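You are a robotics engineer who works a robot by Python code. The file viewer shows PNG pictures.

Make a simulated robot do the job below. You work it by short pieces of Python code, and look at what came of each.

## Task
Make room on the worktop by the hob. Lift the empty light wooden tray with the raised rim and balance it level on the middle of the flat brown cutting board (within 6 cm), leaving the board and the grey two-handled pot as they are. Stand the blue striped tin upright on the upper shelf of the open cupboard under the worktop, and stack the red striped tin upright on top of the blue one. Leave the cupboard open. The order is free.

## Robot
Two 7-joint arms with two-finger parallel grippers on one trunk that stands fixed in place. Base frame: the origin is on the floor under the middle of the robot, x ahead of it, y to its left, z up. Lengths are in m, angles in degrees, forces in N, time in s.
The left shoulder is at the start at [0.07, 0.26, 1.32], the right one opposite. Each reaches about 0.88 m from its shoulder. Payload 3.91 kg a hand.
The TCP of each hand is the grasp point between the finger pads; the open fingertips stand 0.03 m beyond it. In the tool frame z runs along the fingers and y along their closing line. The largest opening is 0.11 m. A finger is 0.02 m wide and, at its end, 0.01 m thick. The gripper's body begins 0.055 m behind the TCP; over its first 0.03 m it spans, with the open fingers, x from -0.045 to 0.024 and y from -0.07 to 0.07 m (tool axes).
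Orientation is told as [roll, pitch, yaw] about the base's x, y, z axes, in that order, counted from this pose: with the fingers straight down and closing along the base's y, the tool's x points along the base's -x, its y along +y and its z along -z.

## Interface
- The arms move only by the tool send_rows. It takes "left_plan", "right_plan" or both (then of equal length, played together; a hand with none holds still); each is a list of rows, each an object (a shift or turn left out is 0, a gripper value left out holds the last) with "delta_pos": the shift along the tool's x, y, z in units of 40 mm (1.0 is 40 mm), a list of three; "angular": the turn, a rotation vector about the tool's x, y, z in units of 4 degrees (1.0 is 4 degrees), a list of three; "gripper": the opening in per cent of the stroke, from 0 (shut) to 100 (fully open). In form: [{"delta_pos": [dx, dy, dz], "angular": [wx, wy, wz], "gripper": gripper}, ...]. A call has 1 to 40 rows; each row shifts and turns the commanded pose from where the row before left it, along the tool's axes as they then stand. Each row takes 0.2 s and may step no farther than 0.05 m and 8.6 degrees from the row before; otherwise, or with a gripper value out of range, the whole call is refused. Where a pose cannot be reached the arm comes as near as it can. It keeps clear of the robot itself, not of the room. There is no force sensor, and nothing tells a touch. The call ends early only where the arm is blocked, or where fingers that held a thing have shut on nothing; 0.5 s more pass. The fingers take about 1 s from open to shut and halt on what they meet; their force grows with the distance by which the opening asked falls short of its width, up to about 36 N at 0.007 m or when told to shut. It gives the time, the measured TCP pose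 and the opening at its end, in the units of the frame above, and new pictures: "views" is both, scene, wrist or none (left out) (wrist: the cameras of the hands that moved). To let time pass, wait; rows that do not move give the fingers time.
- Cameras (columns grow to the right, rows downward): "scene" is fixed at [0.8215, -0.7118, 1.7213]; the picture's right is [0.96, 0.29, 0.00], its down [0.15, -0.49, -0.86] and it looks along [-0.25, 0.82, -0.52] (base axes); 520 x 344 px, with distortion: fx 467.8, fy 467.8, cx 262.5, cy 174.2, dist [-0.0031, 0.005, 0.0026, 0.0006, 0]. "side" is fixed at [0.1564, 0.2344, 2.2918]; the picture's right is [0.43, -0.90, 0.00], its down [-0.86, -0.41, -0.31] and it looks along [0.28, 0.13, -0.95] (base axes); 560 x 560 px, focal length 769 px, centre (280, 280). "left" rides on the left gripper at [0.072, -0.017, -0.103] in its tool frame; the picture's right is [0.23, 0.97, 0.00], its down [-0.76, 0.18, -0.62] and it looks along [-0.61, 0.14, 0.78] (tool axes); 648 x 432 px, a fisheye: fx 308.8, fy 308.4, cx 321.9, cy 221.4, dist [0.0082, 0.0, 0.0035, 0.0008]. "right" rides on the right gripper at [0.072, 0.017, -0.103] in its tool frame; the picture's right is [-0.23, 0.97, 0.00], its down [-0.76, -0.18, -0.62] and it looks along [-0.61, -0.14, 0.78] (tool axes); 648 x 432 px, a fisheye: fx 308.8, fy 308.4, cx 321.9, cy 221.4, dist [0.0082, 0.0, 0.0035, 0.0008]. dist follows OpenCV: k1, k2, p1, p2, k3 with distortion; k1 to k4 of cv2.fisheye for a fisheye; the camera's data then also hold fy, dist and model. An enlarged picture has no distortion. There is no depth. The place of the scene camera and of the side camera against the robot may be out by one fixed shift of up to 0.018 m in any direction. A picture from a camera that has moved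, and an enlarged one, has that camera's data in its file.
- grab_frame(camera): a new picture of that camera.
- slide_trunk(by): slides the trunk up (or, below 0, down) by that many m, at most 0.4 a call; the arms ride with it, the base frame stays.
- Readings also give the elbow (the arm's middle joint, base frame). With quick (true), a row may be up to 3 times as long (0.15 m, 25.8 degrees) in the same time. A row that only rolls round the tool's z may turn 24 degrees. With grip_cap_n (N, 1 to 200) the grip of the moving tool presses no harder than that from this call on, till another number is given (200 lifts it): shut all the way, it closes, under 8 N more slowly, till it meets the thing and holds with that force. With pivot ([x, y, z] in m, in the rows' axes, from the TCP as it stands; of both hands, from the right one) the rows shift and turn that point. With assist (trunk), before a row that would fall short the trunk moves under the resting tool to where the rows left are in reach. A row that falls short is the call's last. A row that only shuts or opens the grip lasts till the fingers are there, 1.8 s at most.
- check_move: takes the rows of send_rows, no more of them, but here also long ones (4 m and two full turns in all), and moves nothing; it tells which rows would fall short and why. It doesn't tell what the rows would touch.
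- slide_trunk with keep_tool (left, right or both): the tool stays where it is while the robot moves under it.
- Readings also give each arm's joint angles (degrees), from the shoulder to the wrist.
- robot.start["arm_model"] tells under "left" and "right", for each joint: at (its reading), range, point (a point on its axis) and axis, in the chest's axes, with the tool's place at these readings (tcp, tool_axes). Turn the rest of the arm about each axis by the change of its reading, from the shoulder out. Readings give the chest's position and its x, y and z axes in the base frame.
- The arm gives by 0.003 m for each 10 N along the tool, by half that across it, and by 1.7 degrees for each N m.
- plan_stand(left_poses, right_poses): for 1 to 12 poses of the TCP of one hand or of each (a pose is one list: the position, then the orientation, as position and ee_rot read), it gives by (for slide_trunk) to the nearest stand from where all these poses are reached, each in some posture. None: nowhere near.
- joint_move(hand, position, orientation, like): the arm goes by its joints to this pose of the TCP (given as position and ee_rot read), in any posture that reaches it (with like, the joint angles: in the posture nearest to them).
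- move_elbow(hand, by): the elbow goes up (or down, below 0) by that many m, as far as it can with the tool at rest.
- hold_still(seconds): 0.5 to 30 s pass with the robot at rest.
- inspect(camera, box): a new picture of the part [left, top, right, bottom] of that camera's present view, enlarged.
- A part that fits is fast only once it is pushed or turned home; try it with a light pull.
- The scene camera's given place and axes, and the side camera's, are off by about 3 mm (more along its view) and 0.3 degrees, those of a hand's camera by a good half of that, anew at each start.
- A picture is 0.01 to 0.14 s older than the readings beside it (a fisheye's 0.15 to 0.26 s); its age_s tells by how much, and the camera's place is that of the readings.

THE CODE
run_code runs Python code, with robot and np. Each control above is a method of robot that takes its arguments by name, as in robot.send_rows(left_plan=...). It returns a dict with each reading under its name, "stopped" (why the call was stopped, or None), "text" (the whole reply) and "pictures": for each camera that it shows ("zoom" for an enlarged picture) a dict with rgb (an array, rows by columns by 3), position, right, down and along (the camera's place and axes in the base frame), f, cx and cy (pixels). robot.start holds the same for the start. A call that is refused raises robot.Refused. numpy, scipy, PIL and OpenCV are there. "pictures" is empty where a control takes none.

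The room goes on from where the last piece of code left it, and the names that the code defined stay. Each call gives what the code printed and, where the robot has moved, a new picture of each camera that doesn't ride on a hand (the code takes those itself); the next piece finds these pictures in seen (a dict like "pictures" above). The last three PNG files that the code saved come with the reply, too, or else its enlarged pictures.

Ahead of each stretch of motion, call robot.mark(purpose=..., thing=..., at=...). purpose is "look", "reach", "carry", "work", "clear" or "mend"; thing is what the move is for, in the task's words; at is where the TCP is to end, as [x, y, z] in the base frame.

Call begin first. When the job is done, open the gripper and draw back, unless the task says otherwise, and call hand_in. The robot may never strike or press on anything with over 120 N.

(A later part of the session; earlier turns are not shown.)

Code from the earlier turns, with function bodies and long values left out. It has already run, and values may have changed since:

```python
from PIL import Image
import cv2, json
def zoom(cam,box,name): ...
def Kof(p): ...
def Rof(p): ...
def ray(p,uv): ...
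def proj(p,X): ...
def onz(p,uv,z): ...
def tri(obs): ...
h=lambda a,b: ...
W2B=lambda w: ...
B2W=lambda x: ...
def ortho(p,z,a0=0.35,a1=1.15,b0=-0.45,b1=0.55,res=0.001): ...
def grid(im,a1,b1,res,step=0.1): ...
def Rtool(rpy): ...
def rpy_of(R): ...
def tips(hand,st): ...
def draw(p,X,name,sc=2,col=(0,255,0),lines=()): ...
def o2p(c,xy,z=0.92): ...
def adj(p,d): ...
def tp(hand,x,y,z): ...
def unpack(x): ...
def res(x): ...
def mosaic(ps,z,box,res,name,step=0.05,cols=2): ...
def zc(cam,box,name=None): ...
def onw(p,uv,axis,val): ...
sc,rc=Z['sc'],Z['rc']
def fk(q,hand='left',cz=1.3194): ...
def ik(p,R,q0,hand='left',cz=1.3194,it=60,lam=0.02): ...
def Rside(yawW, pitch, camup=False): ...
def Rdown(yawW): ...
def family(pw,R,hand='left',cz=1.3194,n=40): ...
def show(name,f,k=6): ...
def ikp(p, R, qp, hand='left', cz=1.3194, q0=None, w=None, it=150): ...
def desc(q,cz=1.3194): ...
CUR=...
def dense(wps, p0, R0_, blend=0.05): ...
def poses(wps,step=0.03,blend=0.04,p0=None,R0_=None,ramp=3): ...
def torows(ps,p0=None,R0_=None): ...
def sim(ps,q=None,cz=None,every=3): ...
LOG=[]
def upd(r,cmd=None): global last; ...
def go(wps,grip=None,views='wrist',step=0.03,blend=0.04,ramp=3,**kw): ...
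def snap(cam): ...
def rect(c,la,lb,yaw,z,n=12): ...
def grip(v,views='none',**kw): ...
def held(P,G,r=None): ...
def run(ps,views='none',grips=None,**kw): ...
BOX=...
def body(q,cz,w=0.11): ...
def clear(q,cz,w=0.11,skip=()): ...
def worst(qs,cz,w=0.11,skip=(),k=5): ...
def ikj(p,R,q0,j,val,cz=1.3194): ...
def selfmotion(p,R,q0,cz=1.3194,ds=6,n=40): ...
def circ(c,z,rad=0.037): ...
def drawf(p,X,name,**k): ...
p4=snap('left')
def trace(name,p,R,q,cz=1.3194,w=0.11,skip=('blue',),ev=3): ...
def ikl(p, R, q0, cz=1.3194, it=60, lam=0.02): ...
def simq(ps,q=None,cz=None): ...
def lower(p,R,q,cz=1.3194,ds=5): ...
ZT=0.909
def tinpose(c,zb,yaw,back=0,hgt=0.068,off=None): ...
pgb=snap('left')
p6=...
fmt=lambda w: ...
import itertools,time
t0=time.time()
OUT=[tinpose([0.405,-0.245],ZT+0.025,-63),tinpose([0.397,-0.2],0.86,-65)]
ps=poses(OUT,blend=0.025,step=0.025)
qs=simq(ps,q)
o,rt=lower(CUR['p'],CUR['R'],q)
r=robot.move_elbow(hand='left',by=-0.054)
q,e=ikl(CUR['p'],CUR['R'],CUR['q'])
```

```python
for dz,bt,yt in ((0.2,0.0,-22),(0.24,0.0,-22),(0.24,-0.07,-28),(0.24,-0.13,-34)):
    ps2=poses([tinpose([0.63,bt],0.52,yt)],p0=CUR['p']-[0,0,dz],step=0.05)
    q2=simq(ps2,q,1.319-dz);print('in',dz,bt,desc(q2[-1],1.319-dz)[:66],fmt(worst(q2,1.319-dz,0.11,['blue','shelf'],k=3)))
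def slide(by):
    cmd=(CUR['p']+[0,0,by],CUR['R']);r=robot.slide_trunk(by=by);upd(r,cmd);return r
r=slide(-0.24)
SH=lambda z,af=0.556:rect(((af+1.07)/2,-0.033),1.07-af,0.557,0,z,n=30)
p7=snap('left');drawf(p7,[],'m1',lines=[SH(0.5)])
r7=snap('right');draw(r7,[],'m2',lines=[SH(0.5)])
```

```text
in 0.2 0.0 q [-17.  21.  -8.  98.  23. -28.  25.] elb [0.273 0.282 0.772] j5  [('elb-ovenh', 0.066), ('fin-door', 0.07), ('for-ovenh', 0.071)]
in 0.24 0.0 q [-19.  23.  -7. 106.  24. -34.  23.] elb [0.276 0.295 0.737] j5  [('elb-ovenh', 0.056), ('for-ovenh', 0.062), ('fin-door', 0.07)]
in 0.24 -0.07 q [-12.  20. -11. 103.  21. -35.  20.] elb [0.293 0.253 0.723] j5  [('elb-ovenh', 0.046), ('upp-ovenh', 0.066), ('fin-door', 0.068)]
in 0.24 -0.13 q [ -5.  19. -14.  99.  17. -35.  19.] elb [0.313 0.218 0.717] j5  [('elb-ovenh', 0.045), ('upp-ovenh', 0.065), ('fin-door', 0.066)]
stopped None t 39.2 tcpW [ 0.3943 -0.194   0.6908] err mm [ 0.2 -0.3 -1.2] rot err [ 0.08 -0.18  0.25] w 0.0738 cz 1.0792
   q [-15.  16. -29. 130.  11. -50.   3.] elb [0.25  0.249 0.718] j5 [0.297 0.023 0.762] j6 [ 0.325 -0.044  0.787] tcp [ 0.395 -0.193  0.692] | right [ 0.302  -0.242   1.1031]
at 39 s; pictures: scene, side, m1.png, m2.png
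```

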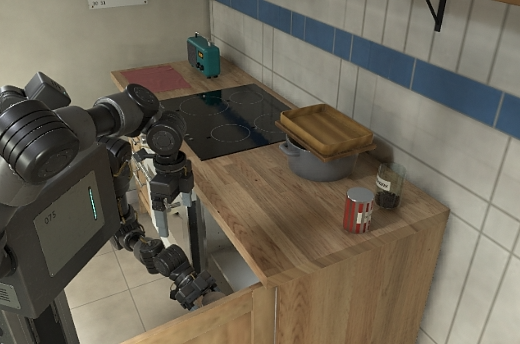

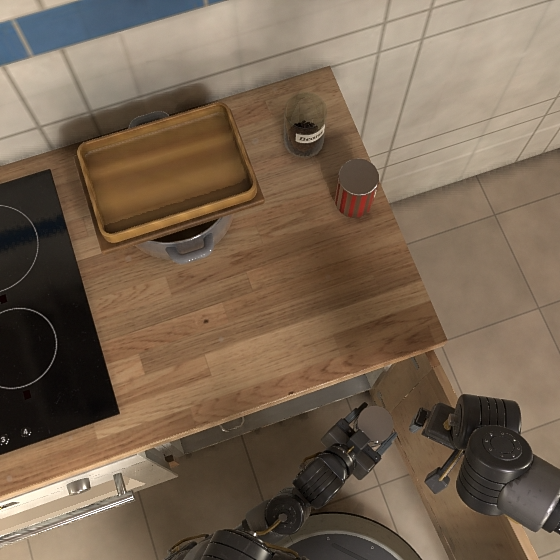

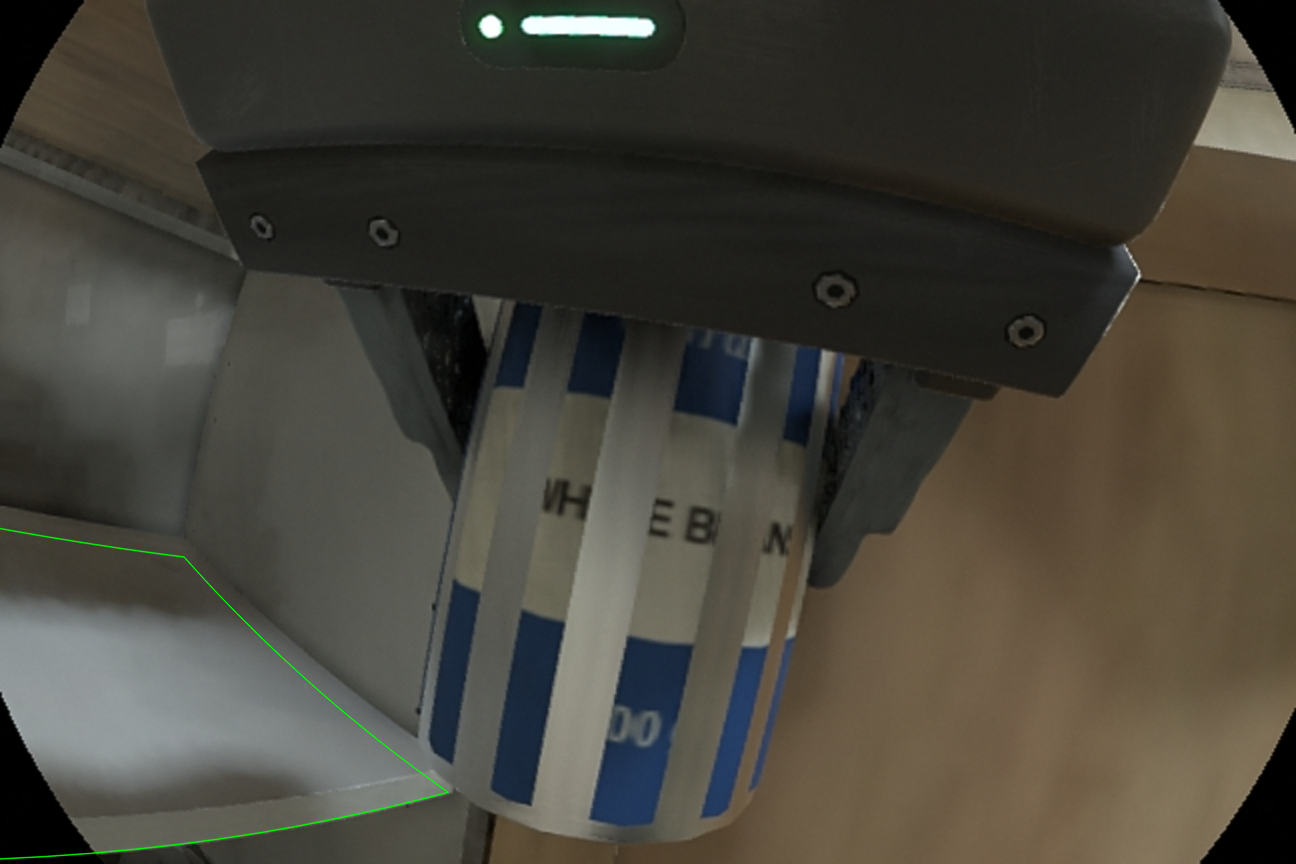

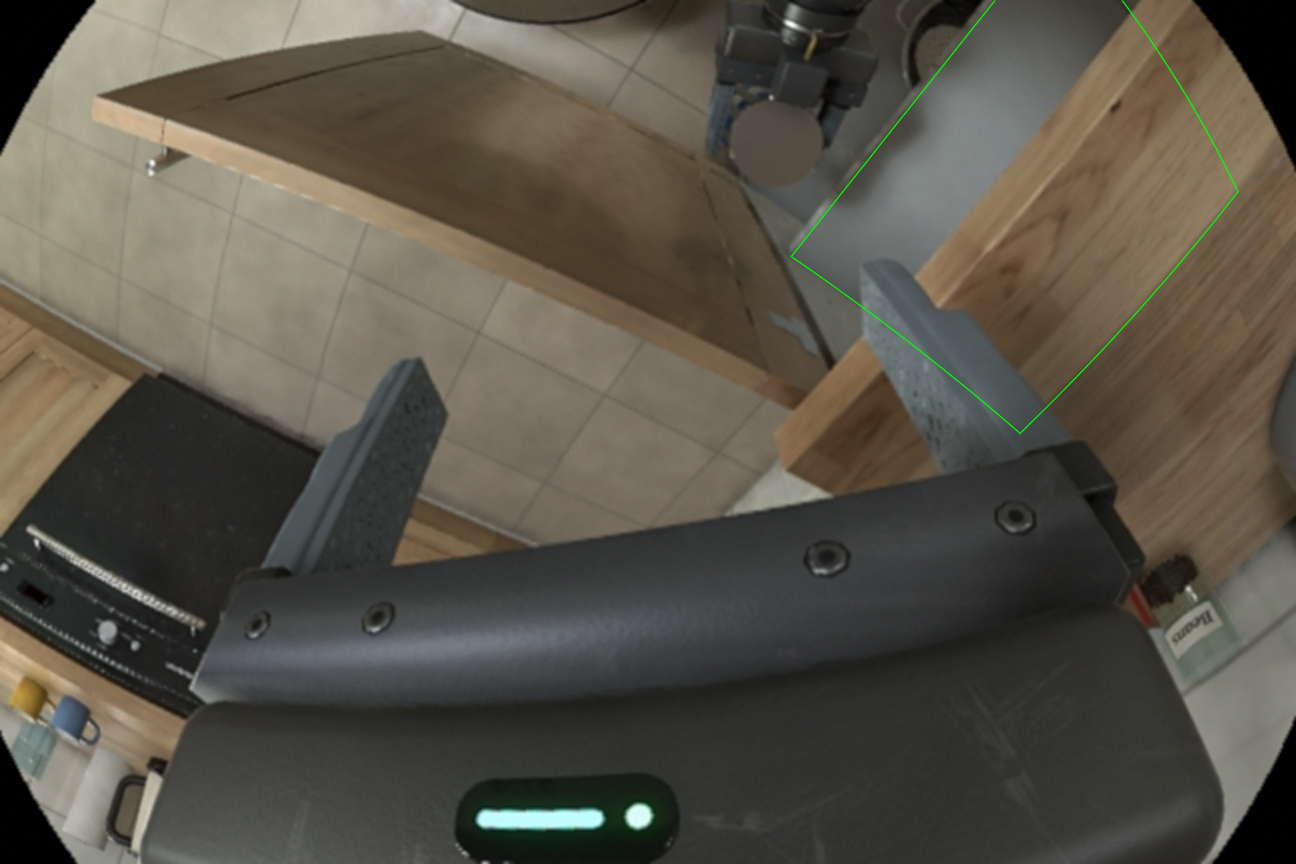

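```python
fl=lambda x,y:((1296-x)/2,(864-y)/2)
def edge_az(ob):
    A=[];b=[]
    for p,uv,w in ob:
        o,d=ray(p,uv);o=B2W(o)[[0,2]];d=B2W(d)[[0,2]];n=np.array([-d[1],d[0]])/np.linalg.norm(d);A.append(n*w);b.append(n@o*w)
    x=np.linalg.lstsq(np.array(A),np.array(b),rcond=None)[0];return x,np.round((np.array(A)@x-b)*1e3,1)
EO=[(p7,fl(78,818),1),(p7,fl(300,793),1),(p7,fl(433,770),1),(sc,h(382,306),.5),(sc,h(527,528),.5),(rc,h(237,1027),.7),(rc,h(963,1),.7)]
print(edge_az(EO))
for z in (0.515,0.52,0.525,0.53): print(z,[onw(p7,fl(*u),2,z).round(3) for u in[(184,539),(300,650),(415,741),(2,506)]])
mosaic([p7,r7],0.523,(0.48,1.12,-0.36,0.28),0.001,'m1')
```

```text
(array([0.5472, 0.5245]), array([ 0.5, -0.7,  0.2,  0.4,  0.5, -1. ,  0.5]))
0.515 [array([ 1.102, -0.317,  0.515]), array([ 0.748, -0.316,  0.515]), array([ 0.594, -0.315,  0.515]), array([ 1.112, -0.085,  0.515])]
0.52 [array([ 1.079, -0.31 ,  0.52 ]), array([ 0.735, -0.309,  0.52 ]), array([ 0.586, -0.308,  0.52 ]), array([ 1.089, -0.085,  0.52 ])]
0.525 [array([ 1.055, -0.303,  0.525]), array([ 0.722, -0.302,  0.525]), array([ 0.578, -0.301,  0.525]), array([ 1.065, -0.085,  0.525])]
0.53 [array([ 1.032, -0.296,  0.53 ]), array([ 0.71 , -0.295,  0.53 ]), array([ 0.57 , -0.294,  0.53 ]), array([ 1.041, -0.085,  0.53 ])]
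at 39 s; pictures: m1.png
```

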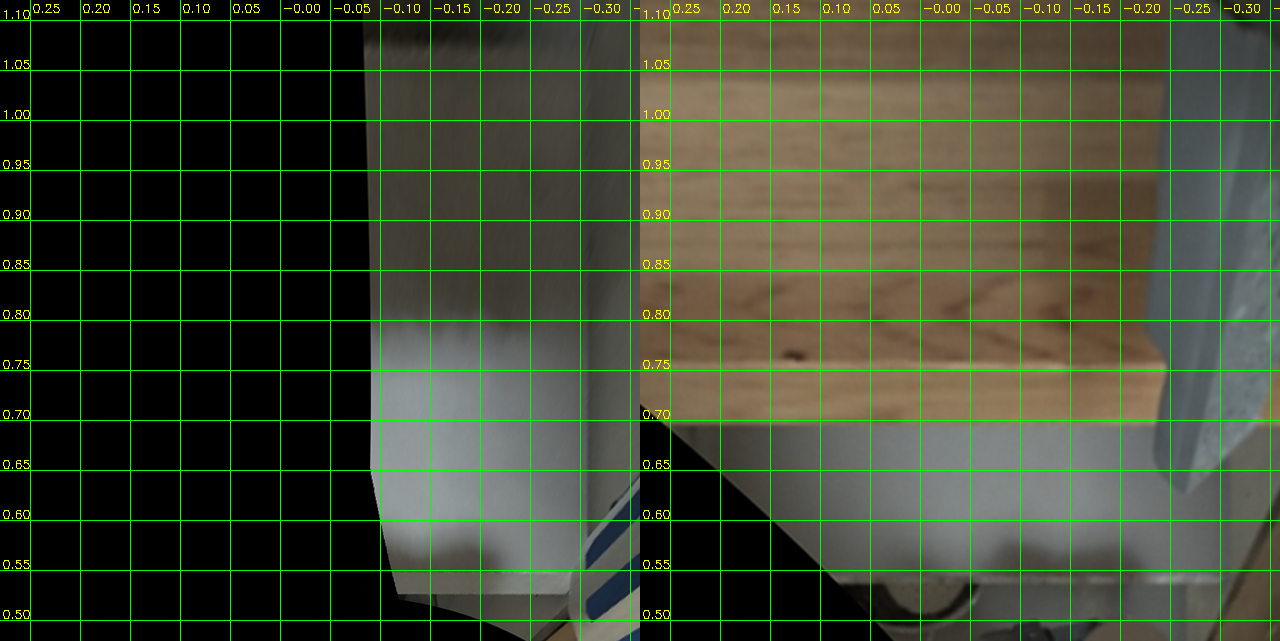

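```python
ZS=0.524;TG=[0.625,-0.01];YT=-22
BOX['shelf']=([0.547,-0.31,0.505],[1.1,0.22,ZS]);BOX['lside']=([0.505,0.218,0.1],[1.1,0.27,0.868])
ps=poses([tinpose([0.52,-0.085],0.565,-42),tinpose(TG,ZS+0.014,YT)],blend=0.06,step=0.03)
q,e=ikl(CUR['p'],CUR['R'],CUR['q'],CUR['cz']);qs=simq(ps,q);print(desc(qs[-1],CUR['cz']),fmt(worst(qs,CUR['cz'],0.074,['blue'],k=6)))
r=run(ps)
SH=lambda z,af=0.547:rect(((af+1.075)/2,-0.0435),1.075-af,0.527,0,z,n=30)
p8=snap('left');drawf(p8,[],'m1',lines=[SH(ZS)])
p=zc('right',[400,0,560,120]);draw(p,[],'m2')
p=zc('scene',[100,190,280,330]);draw(p,[],'m3')
```

```text
q [-18.  22.  -7. 110.  25. -38.  20.] elb [0.273 0.289 0.735] j5 [0.402 0.097 0.697] j6 [0.466 0.054 0.705] tcp [ 0.619 -0.007  0.61 ] [('elb-ovenh', 0.06), ('fin-shelf', 0.065), ('for-ovenh', 0.069), ('cam-shelf', 0.074), ('fin-door', 0.076), ('upp-ovenh', 0.08)]
stopped None t 42.3 tcpW [ 0.6198 -0.0076  0.61  ] err mm [ 1.2 -0.2 -0. ] rot err [-0.19  0.07  0.05] w 0.0738 cz 1.0792
   q [-18.  21.  -6. 110.  25. -37.  20.] elb [0.269 0.286 0.733] j5 [0.402 0.097 0.697] j6 [0.466 0.054 0.704] tcp [ 0.619 -0.007  0.61 ] | right [ 0.3023 -0.2416  1.1018]
at 42 s; pictures: scene, side, m1.png, m2.png, m3.png
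```

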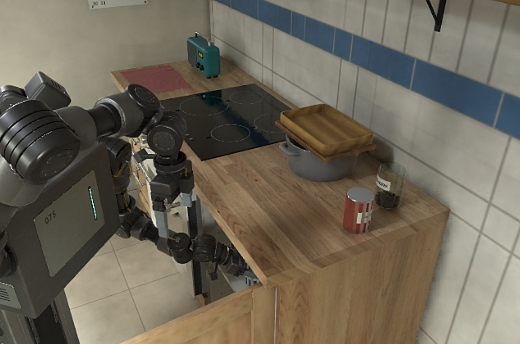

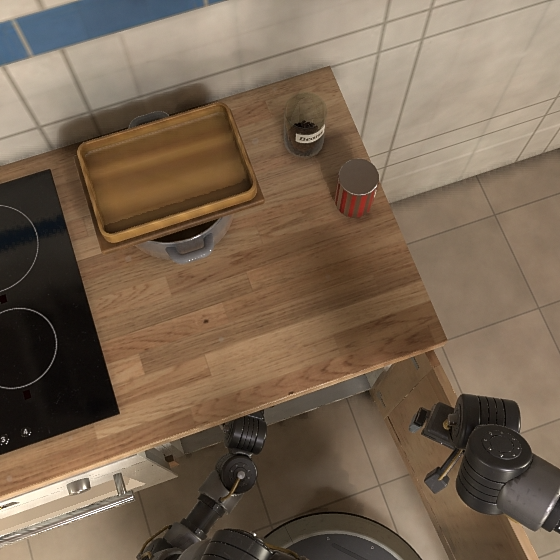

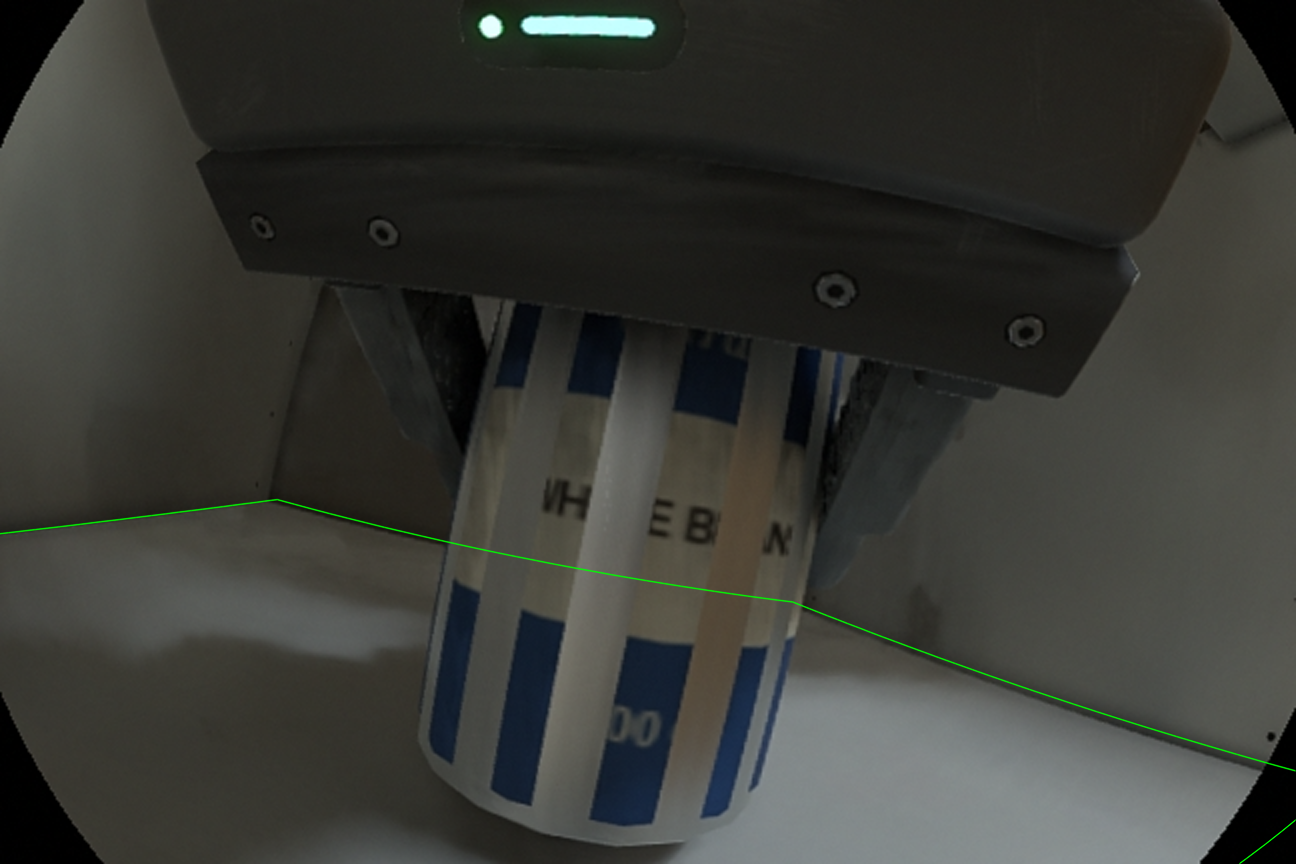

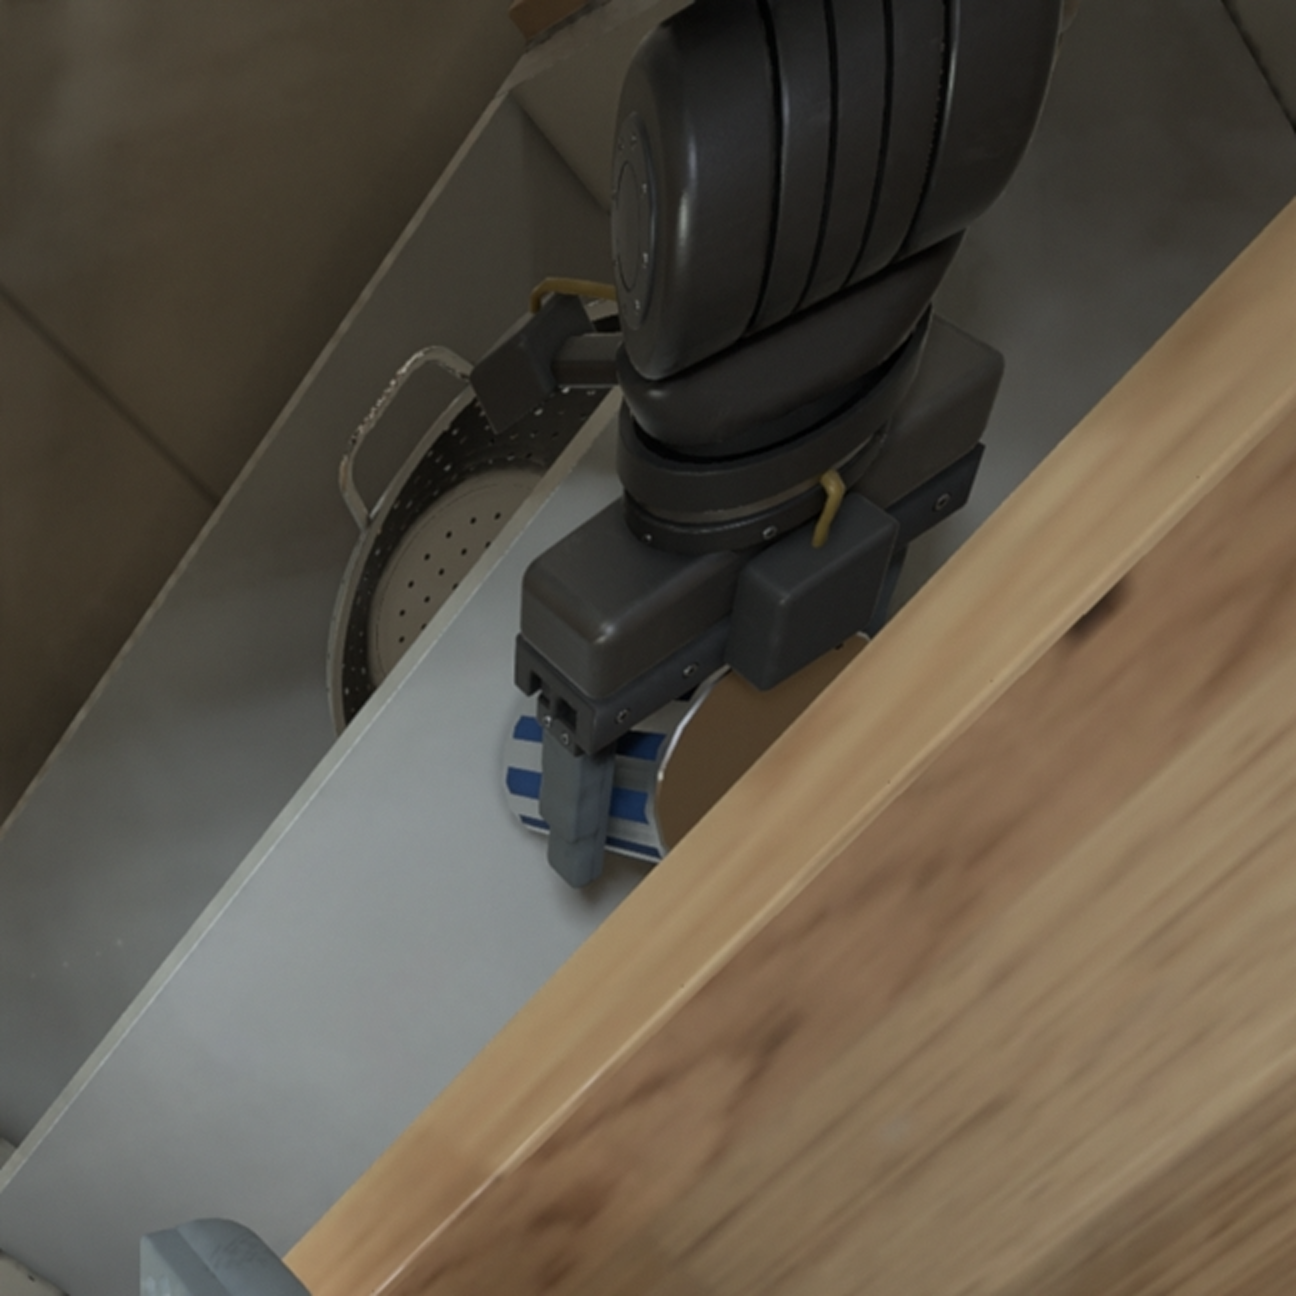

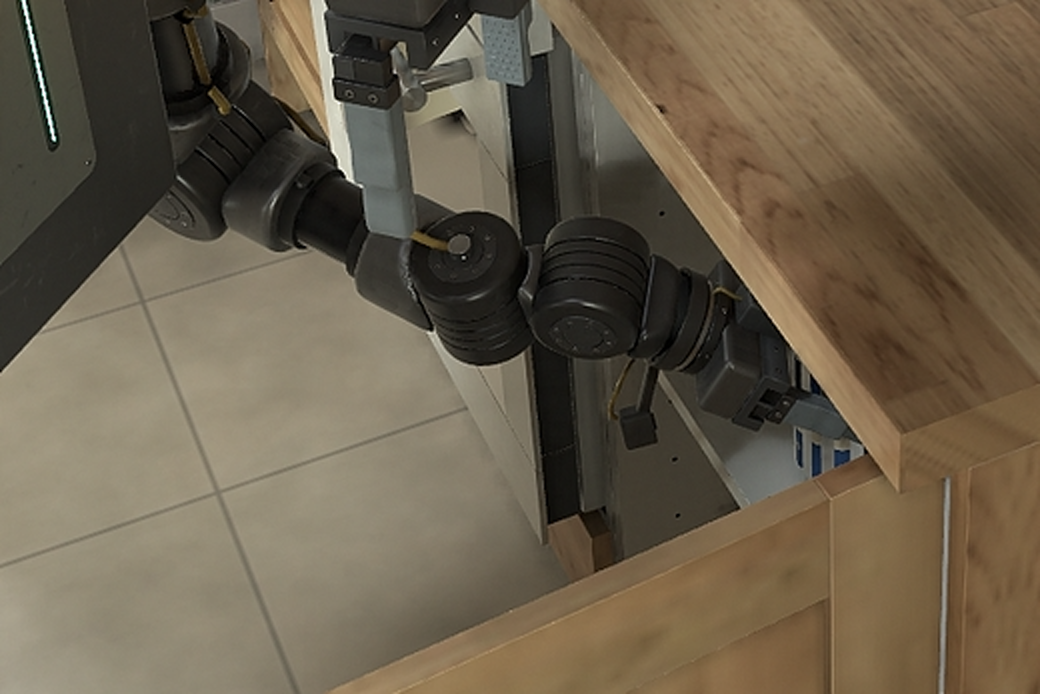

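```python
ZS=0.523
ps=[(W2B(tinpose(TG,z,YT)[0]),tinpose(TG,z,YT)[1]) for z in (0.534,0.529,0.525,0.523,0.522)]
r=run(ps)
p9=snap('left');drawf(p9,[],'m1')
p=zc('right',[440,30,510,100]);draw(p,[],'m2',sc=1)
```

```text
stopped None t 43.5 tcpW [ 0.6186 -0.0084  0.5928] err mm [ 0.1 -1.  -1.2] rot err [-0.19  0.07  0.05] w 0.0738 cz 1.0792
   q [-18.  20.  -6. 106.  24. -35.  20.] elb [0.268 0.283 0.732] j5 [0.402 0.097 0.684] j6 [0.467 0.055 0.688] tcp [ 0.62  -0.006  0.593] | right [ 0.3024 -0.2415  1.1018]
at 44 s; pictures: scene, side, m1.png, m2.png
```

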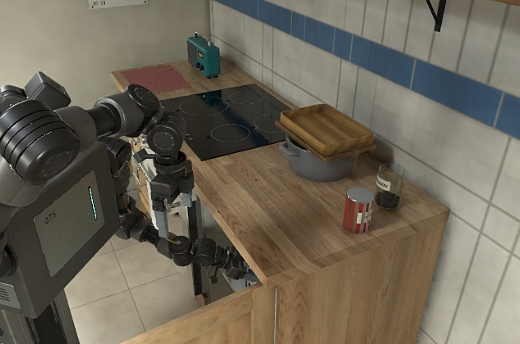

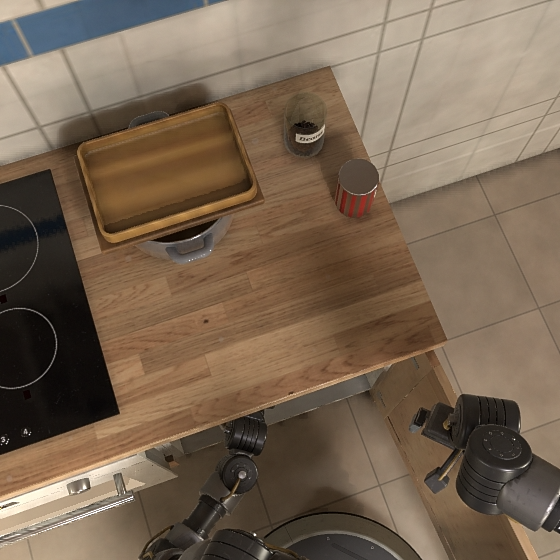

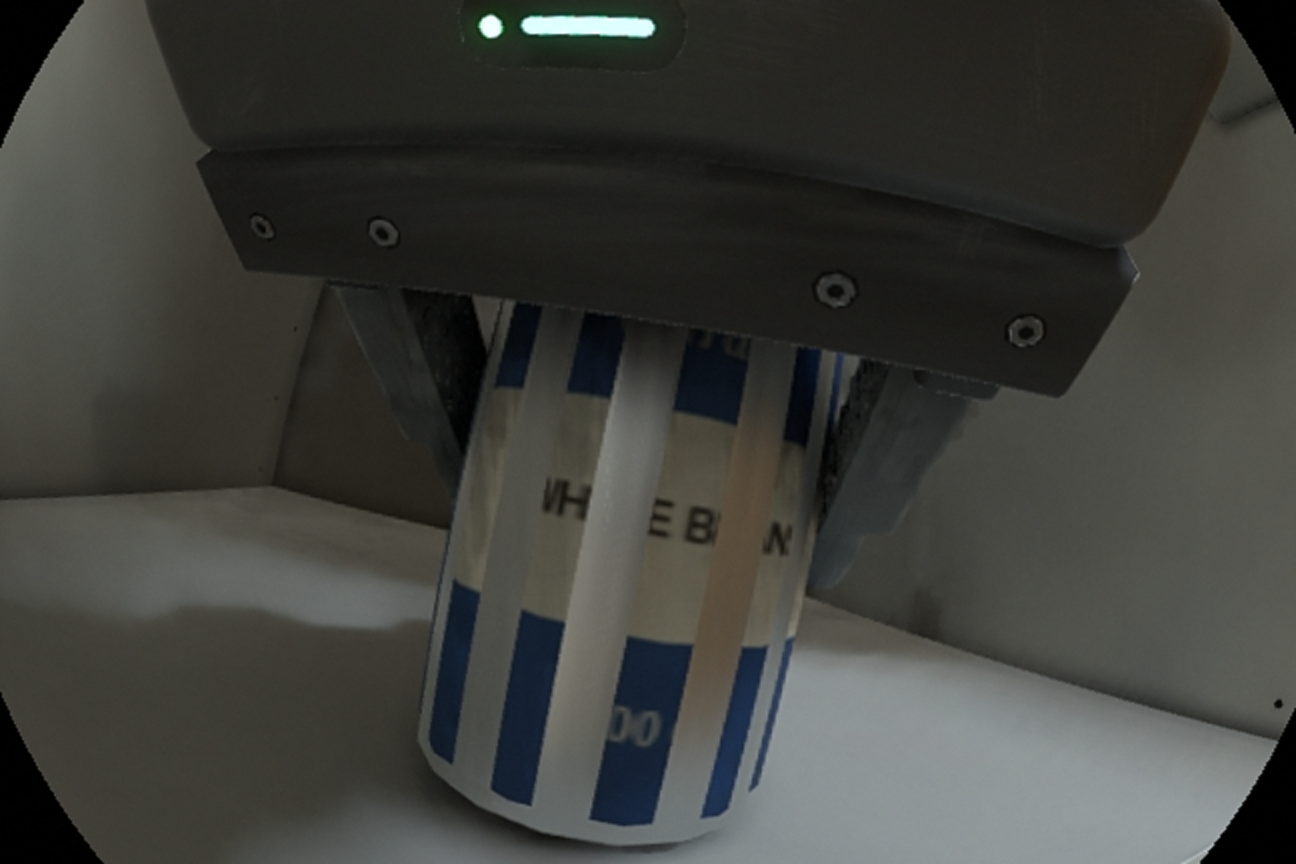

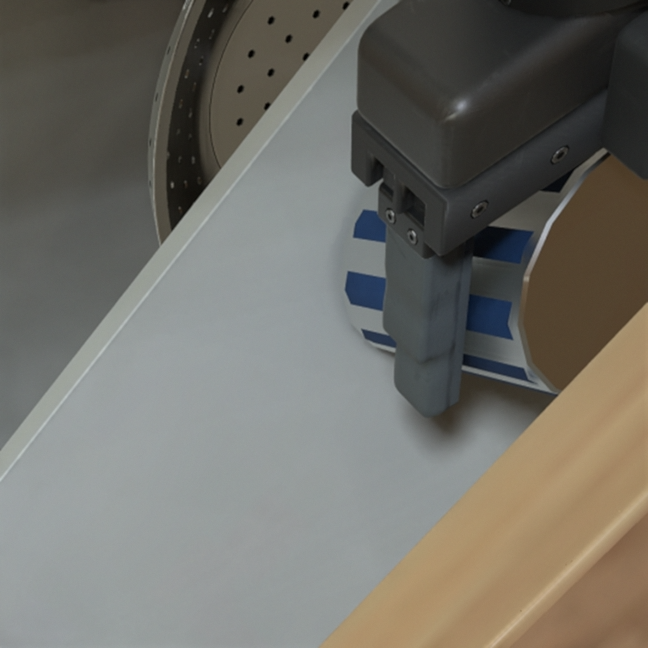

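```python
from scipy.ndimage import map_coordinates,gaussian_filter
def edgepts(p,A_,B_,n=12,wid=4,sign=0):
    P=W2B(np.linspace(A_,B_,n));u=proj(p,P);t=proj(p,P+1e-3*W2B(np.array(B_)-A_))-u;t/=np.linalg.norm(t,axis=1)[:,None];nn=np.c_[-t[:,1],t[:,0]]
    im=gaussian_filter(p['rgb'].astype(float),(0.7,0.7,0));out=[];s=np.arange(-wid,wid+.01,0.2)
    for ui,ti,ni in zip(u,t,nn):
        if not(6<ui[0]<im.shape[1]-6 and 6<ui[1]<im.shape[0]-6):continue
        pr=0
        for k in range(-3,4):
            Q=ui+k*ti+s[:,None]*ni-0.5;pr=pr+np.array([map_coordinates(im[...,c],[Q[:,1],Q[:,0]],order=3 if False else 1) for c in range(3)])
        g=np.gradient(gaussian_filter(pr,(0,3)),axis=1);g=np.linalg.norm(g,axis=0) if sign==0 else sign*g.sum(0)
        out.append((ui+s[np.argmax(g)]*ni,s[np.argmax(g)]))
    return out
def strip(p,A_,B_,ax,n=300,rng_=0.012):
    # picture resampled along a predicted line, against an offset along axis ax
    d=np.linspace(rng_,-rng_,97);P=np.linspace(A_,B_,n)[None]+d[:,None,None]*np.eye(3)[ax]
    u=(proj(p,W2B(P.reshape(-1,3)))-0.5).astype(np.float32).reshape(97,n,2)
    im=cv2.remap(p['rgb'],u[...,0],u[...,1],cv2.INTER_CUBIC).astype(float);im=np.clip((im-np.percentile(im,1))/(np.percentile(im,99)-np.percentile(im,1))*255,0,255).astype(np.uint8)
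    for k in range(0,97,8): im[k,:8]=(255,255,0);im[k,-8:]=(255,255,0)
    im[48,::6]=(0,255,0);return im
z=0.522;ims=[]
items=[('p7 front',p7,[0.547,-0.13,z],[0.547,-0.27,z]),('p7 right',p7,[0.6,-0.307,z],[1.05,-0.307,z]),('p7 back',p7,[1.075,-0.1,z],[1.075,-0.3,z]),
('p8 left',p8,[0.72,0.22,z],[1.07,0.22,z]),('p8 right',p8,[0.59,-0.307,z],[1.0,-0.307,z]),('p8 back',p8,[1.075,0.21,z],[1.075,0.06,z]),
('p9 left',p9,[0.72,0.22,z],[1.07,0.22,z]),('p9 right',p9,[0.59,-0.307,z],[1.0,-0.307,z]),('p9 back',p9,[1.075,0.21,z],[1.075,0.06,z]),
('pgb wall',pgb,[1.1,-0.1,ZT],[1.1,-0.2,ZT]),('pgb side',pgb,[0.66,-0.351,ZT],[0.78,-0.351,ZT]),('pgb side near',pgb,[0.485,-0.351,ZT],[0.515,-0.351,ZT]),
('p4 wall',p4,[1.1,-0.05,ZT],[1.1,-0.18,ZT]),('p4 side',p4,[0.62,-0.351,ZT],[0.8,-0.351,ZT]),('p6 side',p6,[0.66,-0.351,ZT],[0.78,-0.351,ZT])]
for nm,p_,A_,B_ in items:
    im=strip(p_,A_,B_,2);cv2.putText(im,nm,(12,12),0,0.45,(255,0,0),1);ims.append(np.pad(im,((2,2),(2,2),(0,0))))
M=np.vstack([np.hstack(ims[i:i+3]) for i in range(0,15,3)]);Image.fromarray(cv2.resize(M,None,fx=1.5,fy=2)).save('m1.png')
zr=zc('right',[370,70,470,180]);mosaic([zr,rc],z,(0.5,0.66,-0.36,-0.2),0.0003,'m2',step=0.02)
print(B2W(p7['position']),B2W(p8['position']),B2W(p9['position']),B2W(pgb['position']))
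```

```text
[ 0.3258 -0.087   0.682 ] [0.4958 0.0239 0.5978] [0.4959 0.0241 0.583 ] [ 0.4393 -0.2321  0.9695]
at 44 s; pictures: m1.png, m2.png
```

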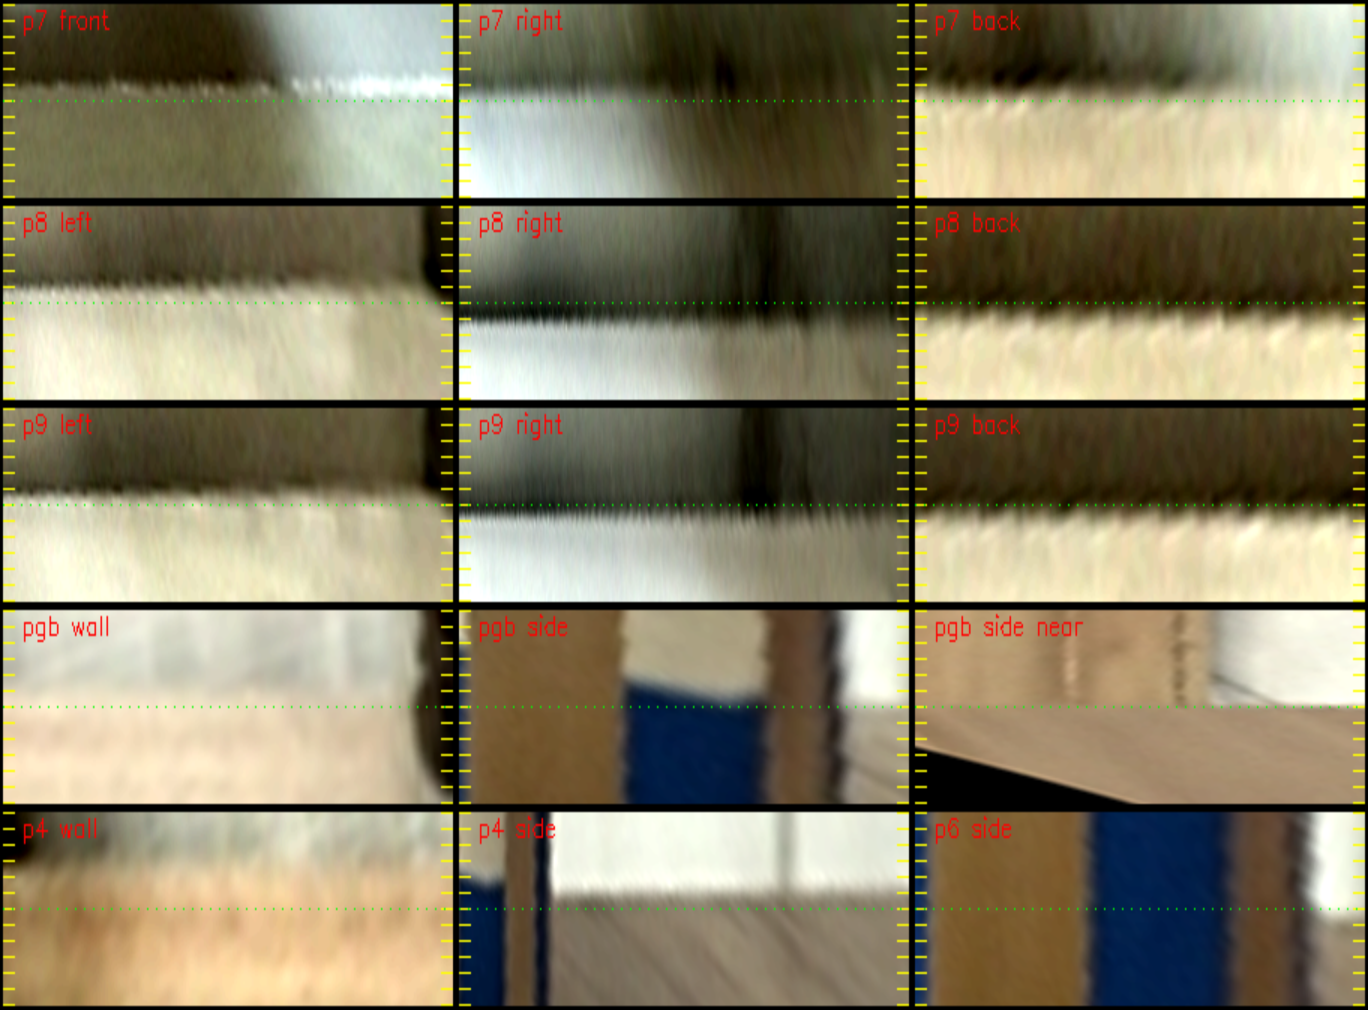

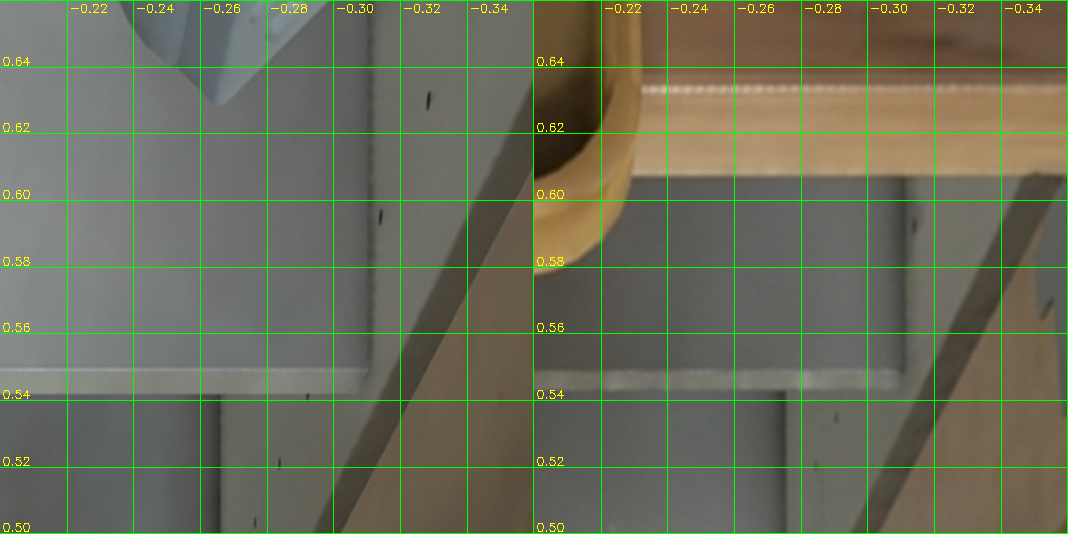

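```python
ps=[(W2B(tinpose(TG,z,YT)[0]),tinpose(TG,z,YT)[1]) for z in (0.5203,0.519)]
r=run(ps);print(r['left_joint angles'],LOG[-2]['left_joint angles'])
p10=snap('left');drawf(p10,[],'m1')
```

```text
stopped None t 44.2 tcpW [ 0.6201 -0.0074  0.5906] err mm [ 1.5 -0.  -0.4] rot err [-0.14  0.06  0.04] w 0.0738 cz 1.0792
   q [-18.  20.  -6. 106.  24. -34.  20.] elb [0.267 0.282 0.731] j5 [0.402 0.097 0.681] j6 [0.466 0.054 0.685] tcp [ 0.619 -0.007  0.59 ] | right [ 0.3024 -0.2416  1.1017]
[-18.0, 20.2, -6.4, 105.9, 24.3, -34.1, 20.5] [-18.1, 20.4, -6.2, 106.5, 24.2, -34.6, 20.5]
at 44 s; pictures: scene, side, m1.png
```

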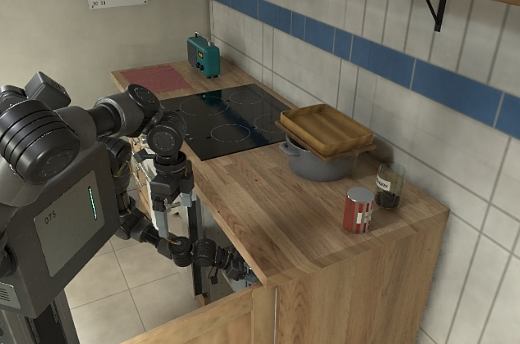

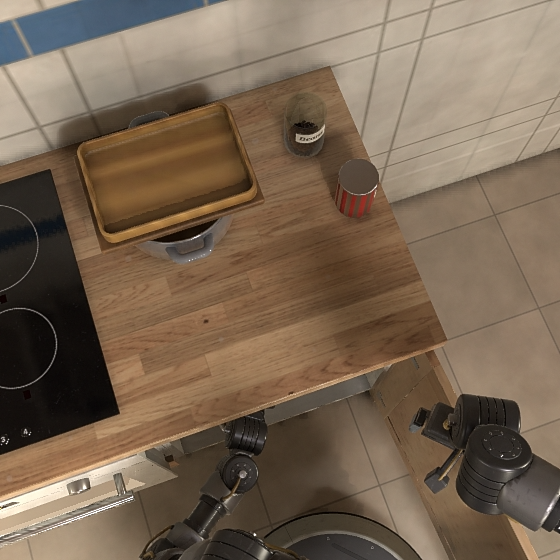

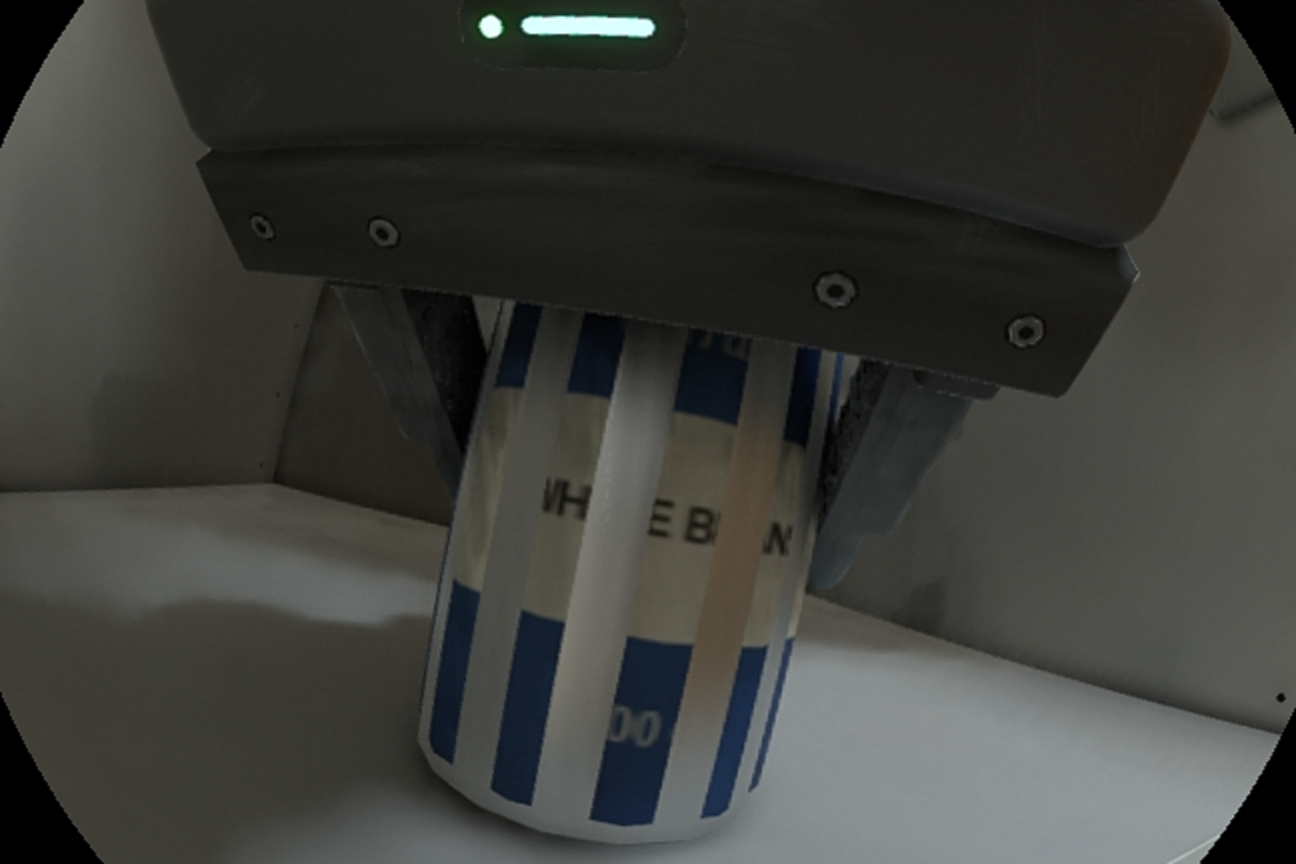

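```python
print(B2W(p10['position']))
for u in [(1174,861),(1220,836)]: print([onw(p10,fl(*u),0,a).round(4) for a in (0.547,0.549,0.551)])
print('worktop',onw(pgb,fl(922,858),0,0.4805))
zr2=zc('right',[420,0,520,130])
mosaic([zr2,p10,p7],0.519,(0.52,0.68,-0.2,0.06),0.0005,'m1',step=0.02,cols=3)
def near(p,name):
    im=cv2.resize(p['rgb'][0:70,250:460][::-1,::-1],None,fx=5,fy=5,interpolation=cv2.INTER_CUBIC);return np.clip(im*2.,0,255).astype(np.uint8)
Image.fromarray(np.vstack([near(p,'') for p in (p8,p9,p10,pgb)])).save('m2.png')
```

```text
[0.4947 0.0243 0.5783]
[array([ 0.547 , -0.1185,  0.5202]), array([ 0.549, -0.124,  0.518]), array([ 0.551 , -0.1295,  0.5158])]
[array([ 0.547 , -0.146 ,  0.5198]), array([ 0.549 , -0.1525,  0.5176]), array([ 0.551 , -0.1591,  0.5154])]
worktop [ 0.4805 -0.3495  0.9081]
at 44 s; pictures: m1.png, m2.png
```

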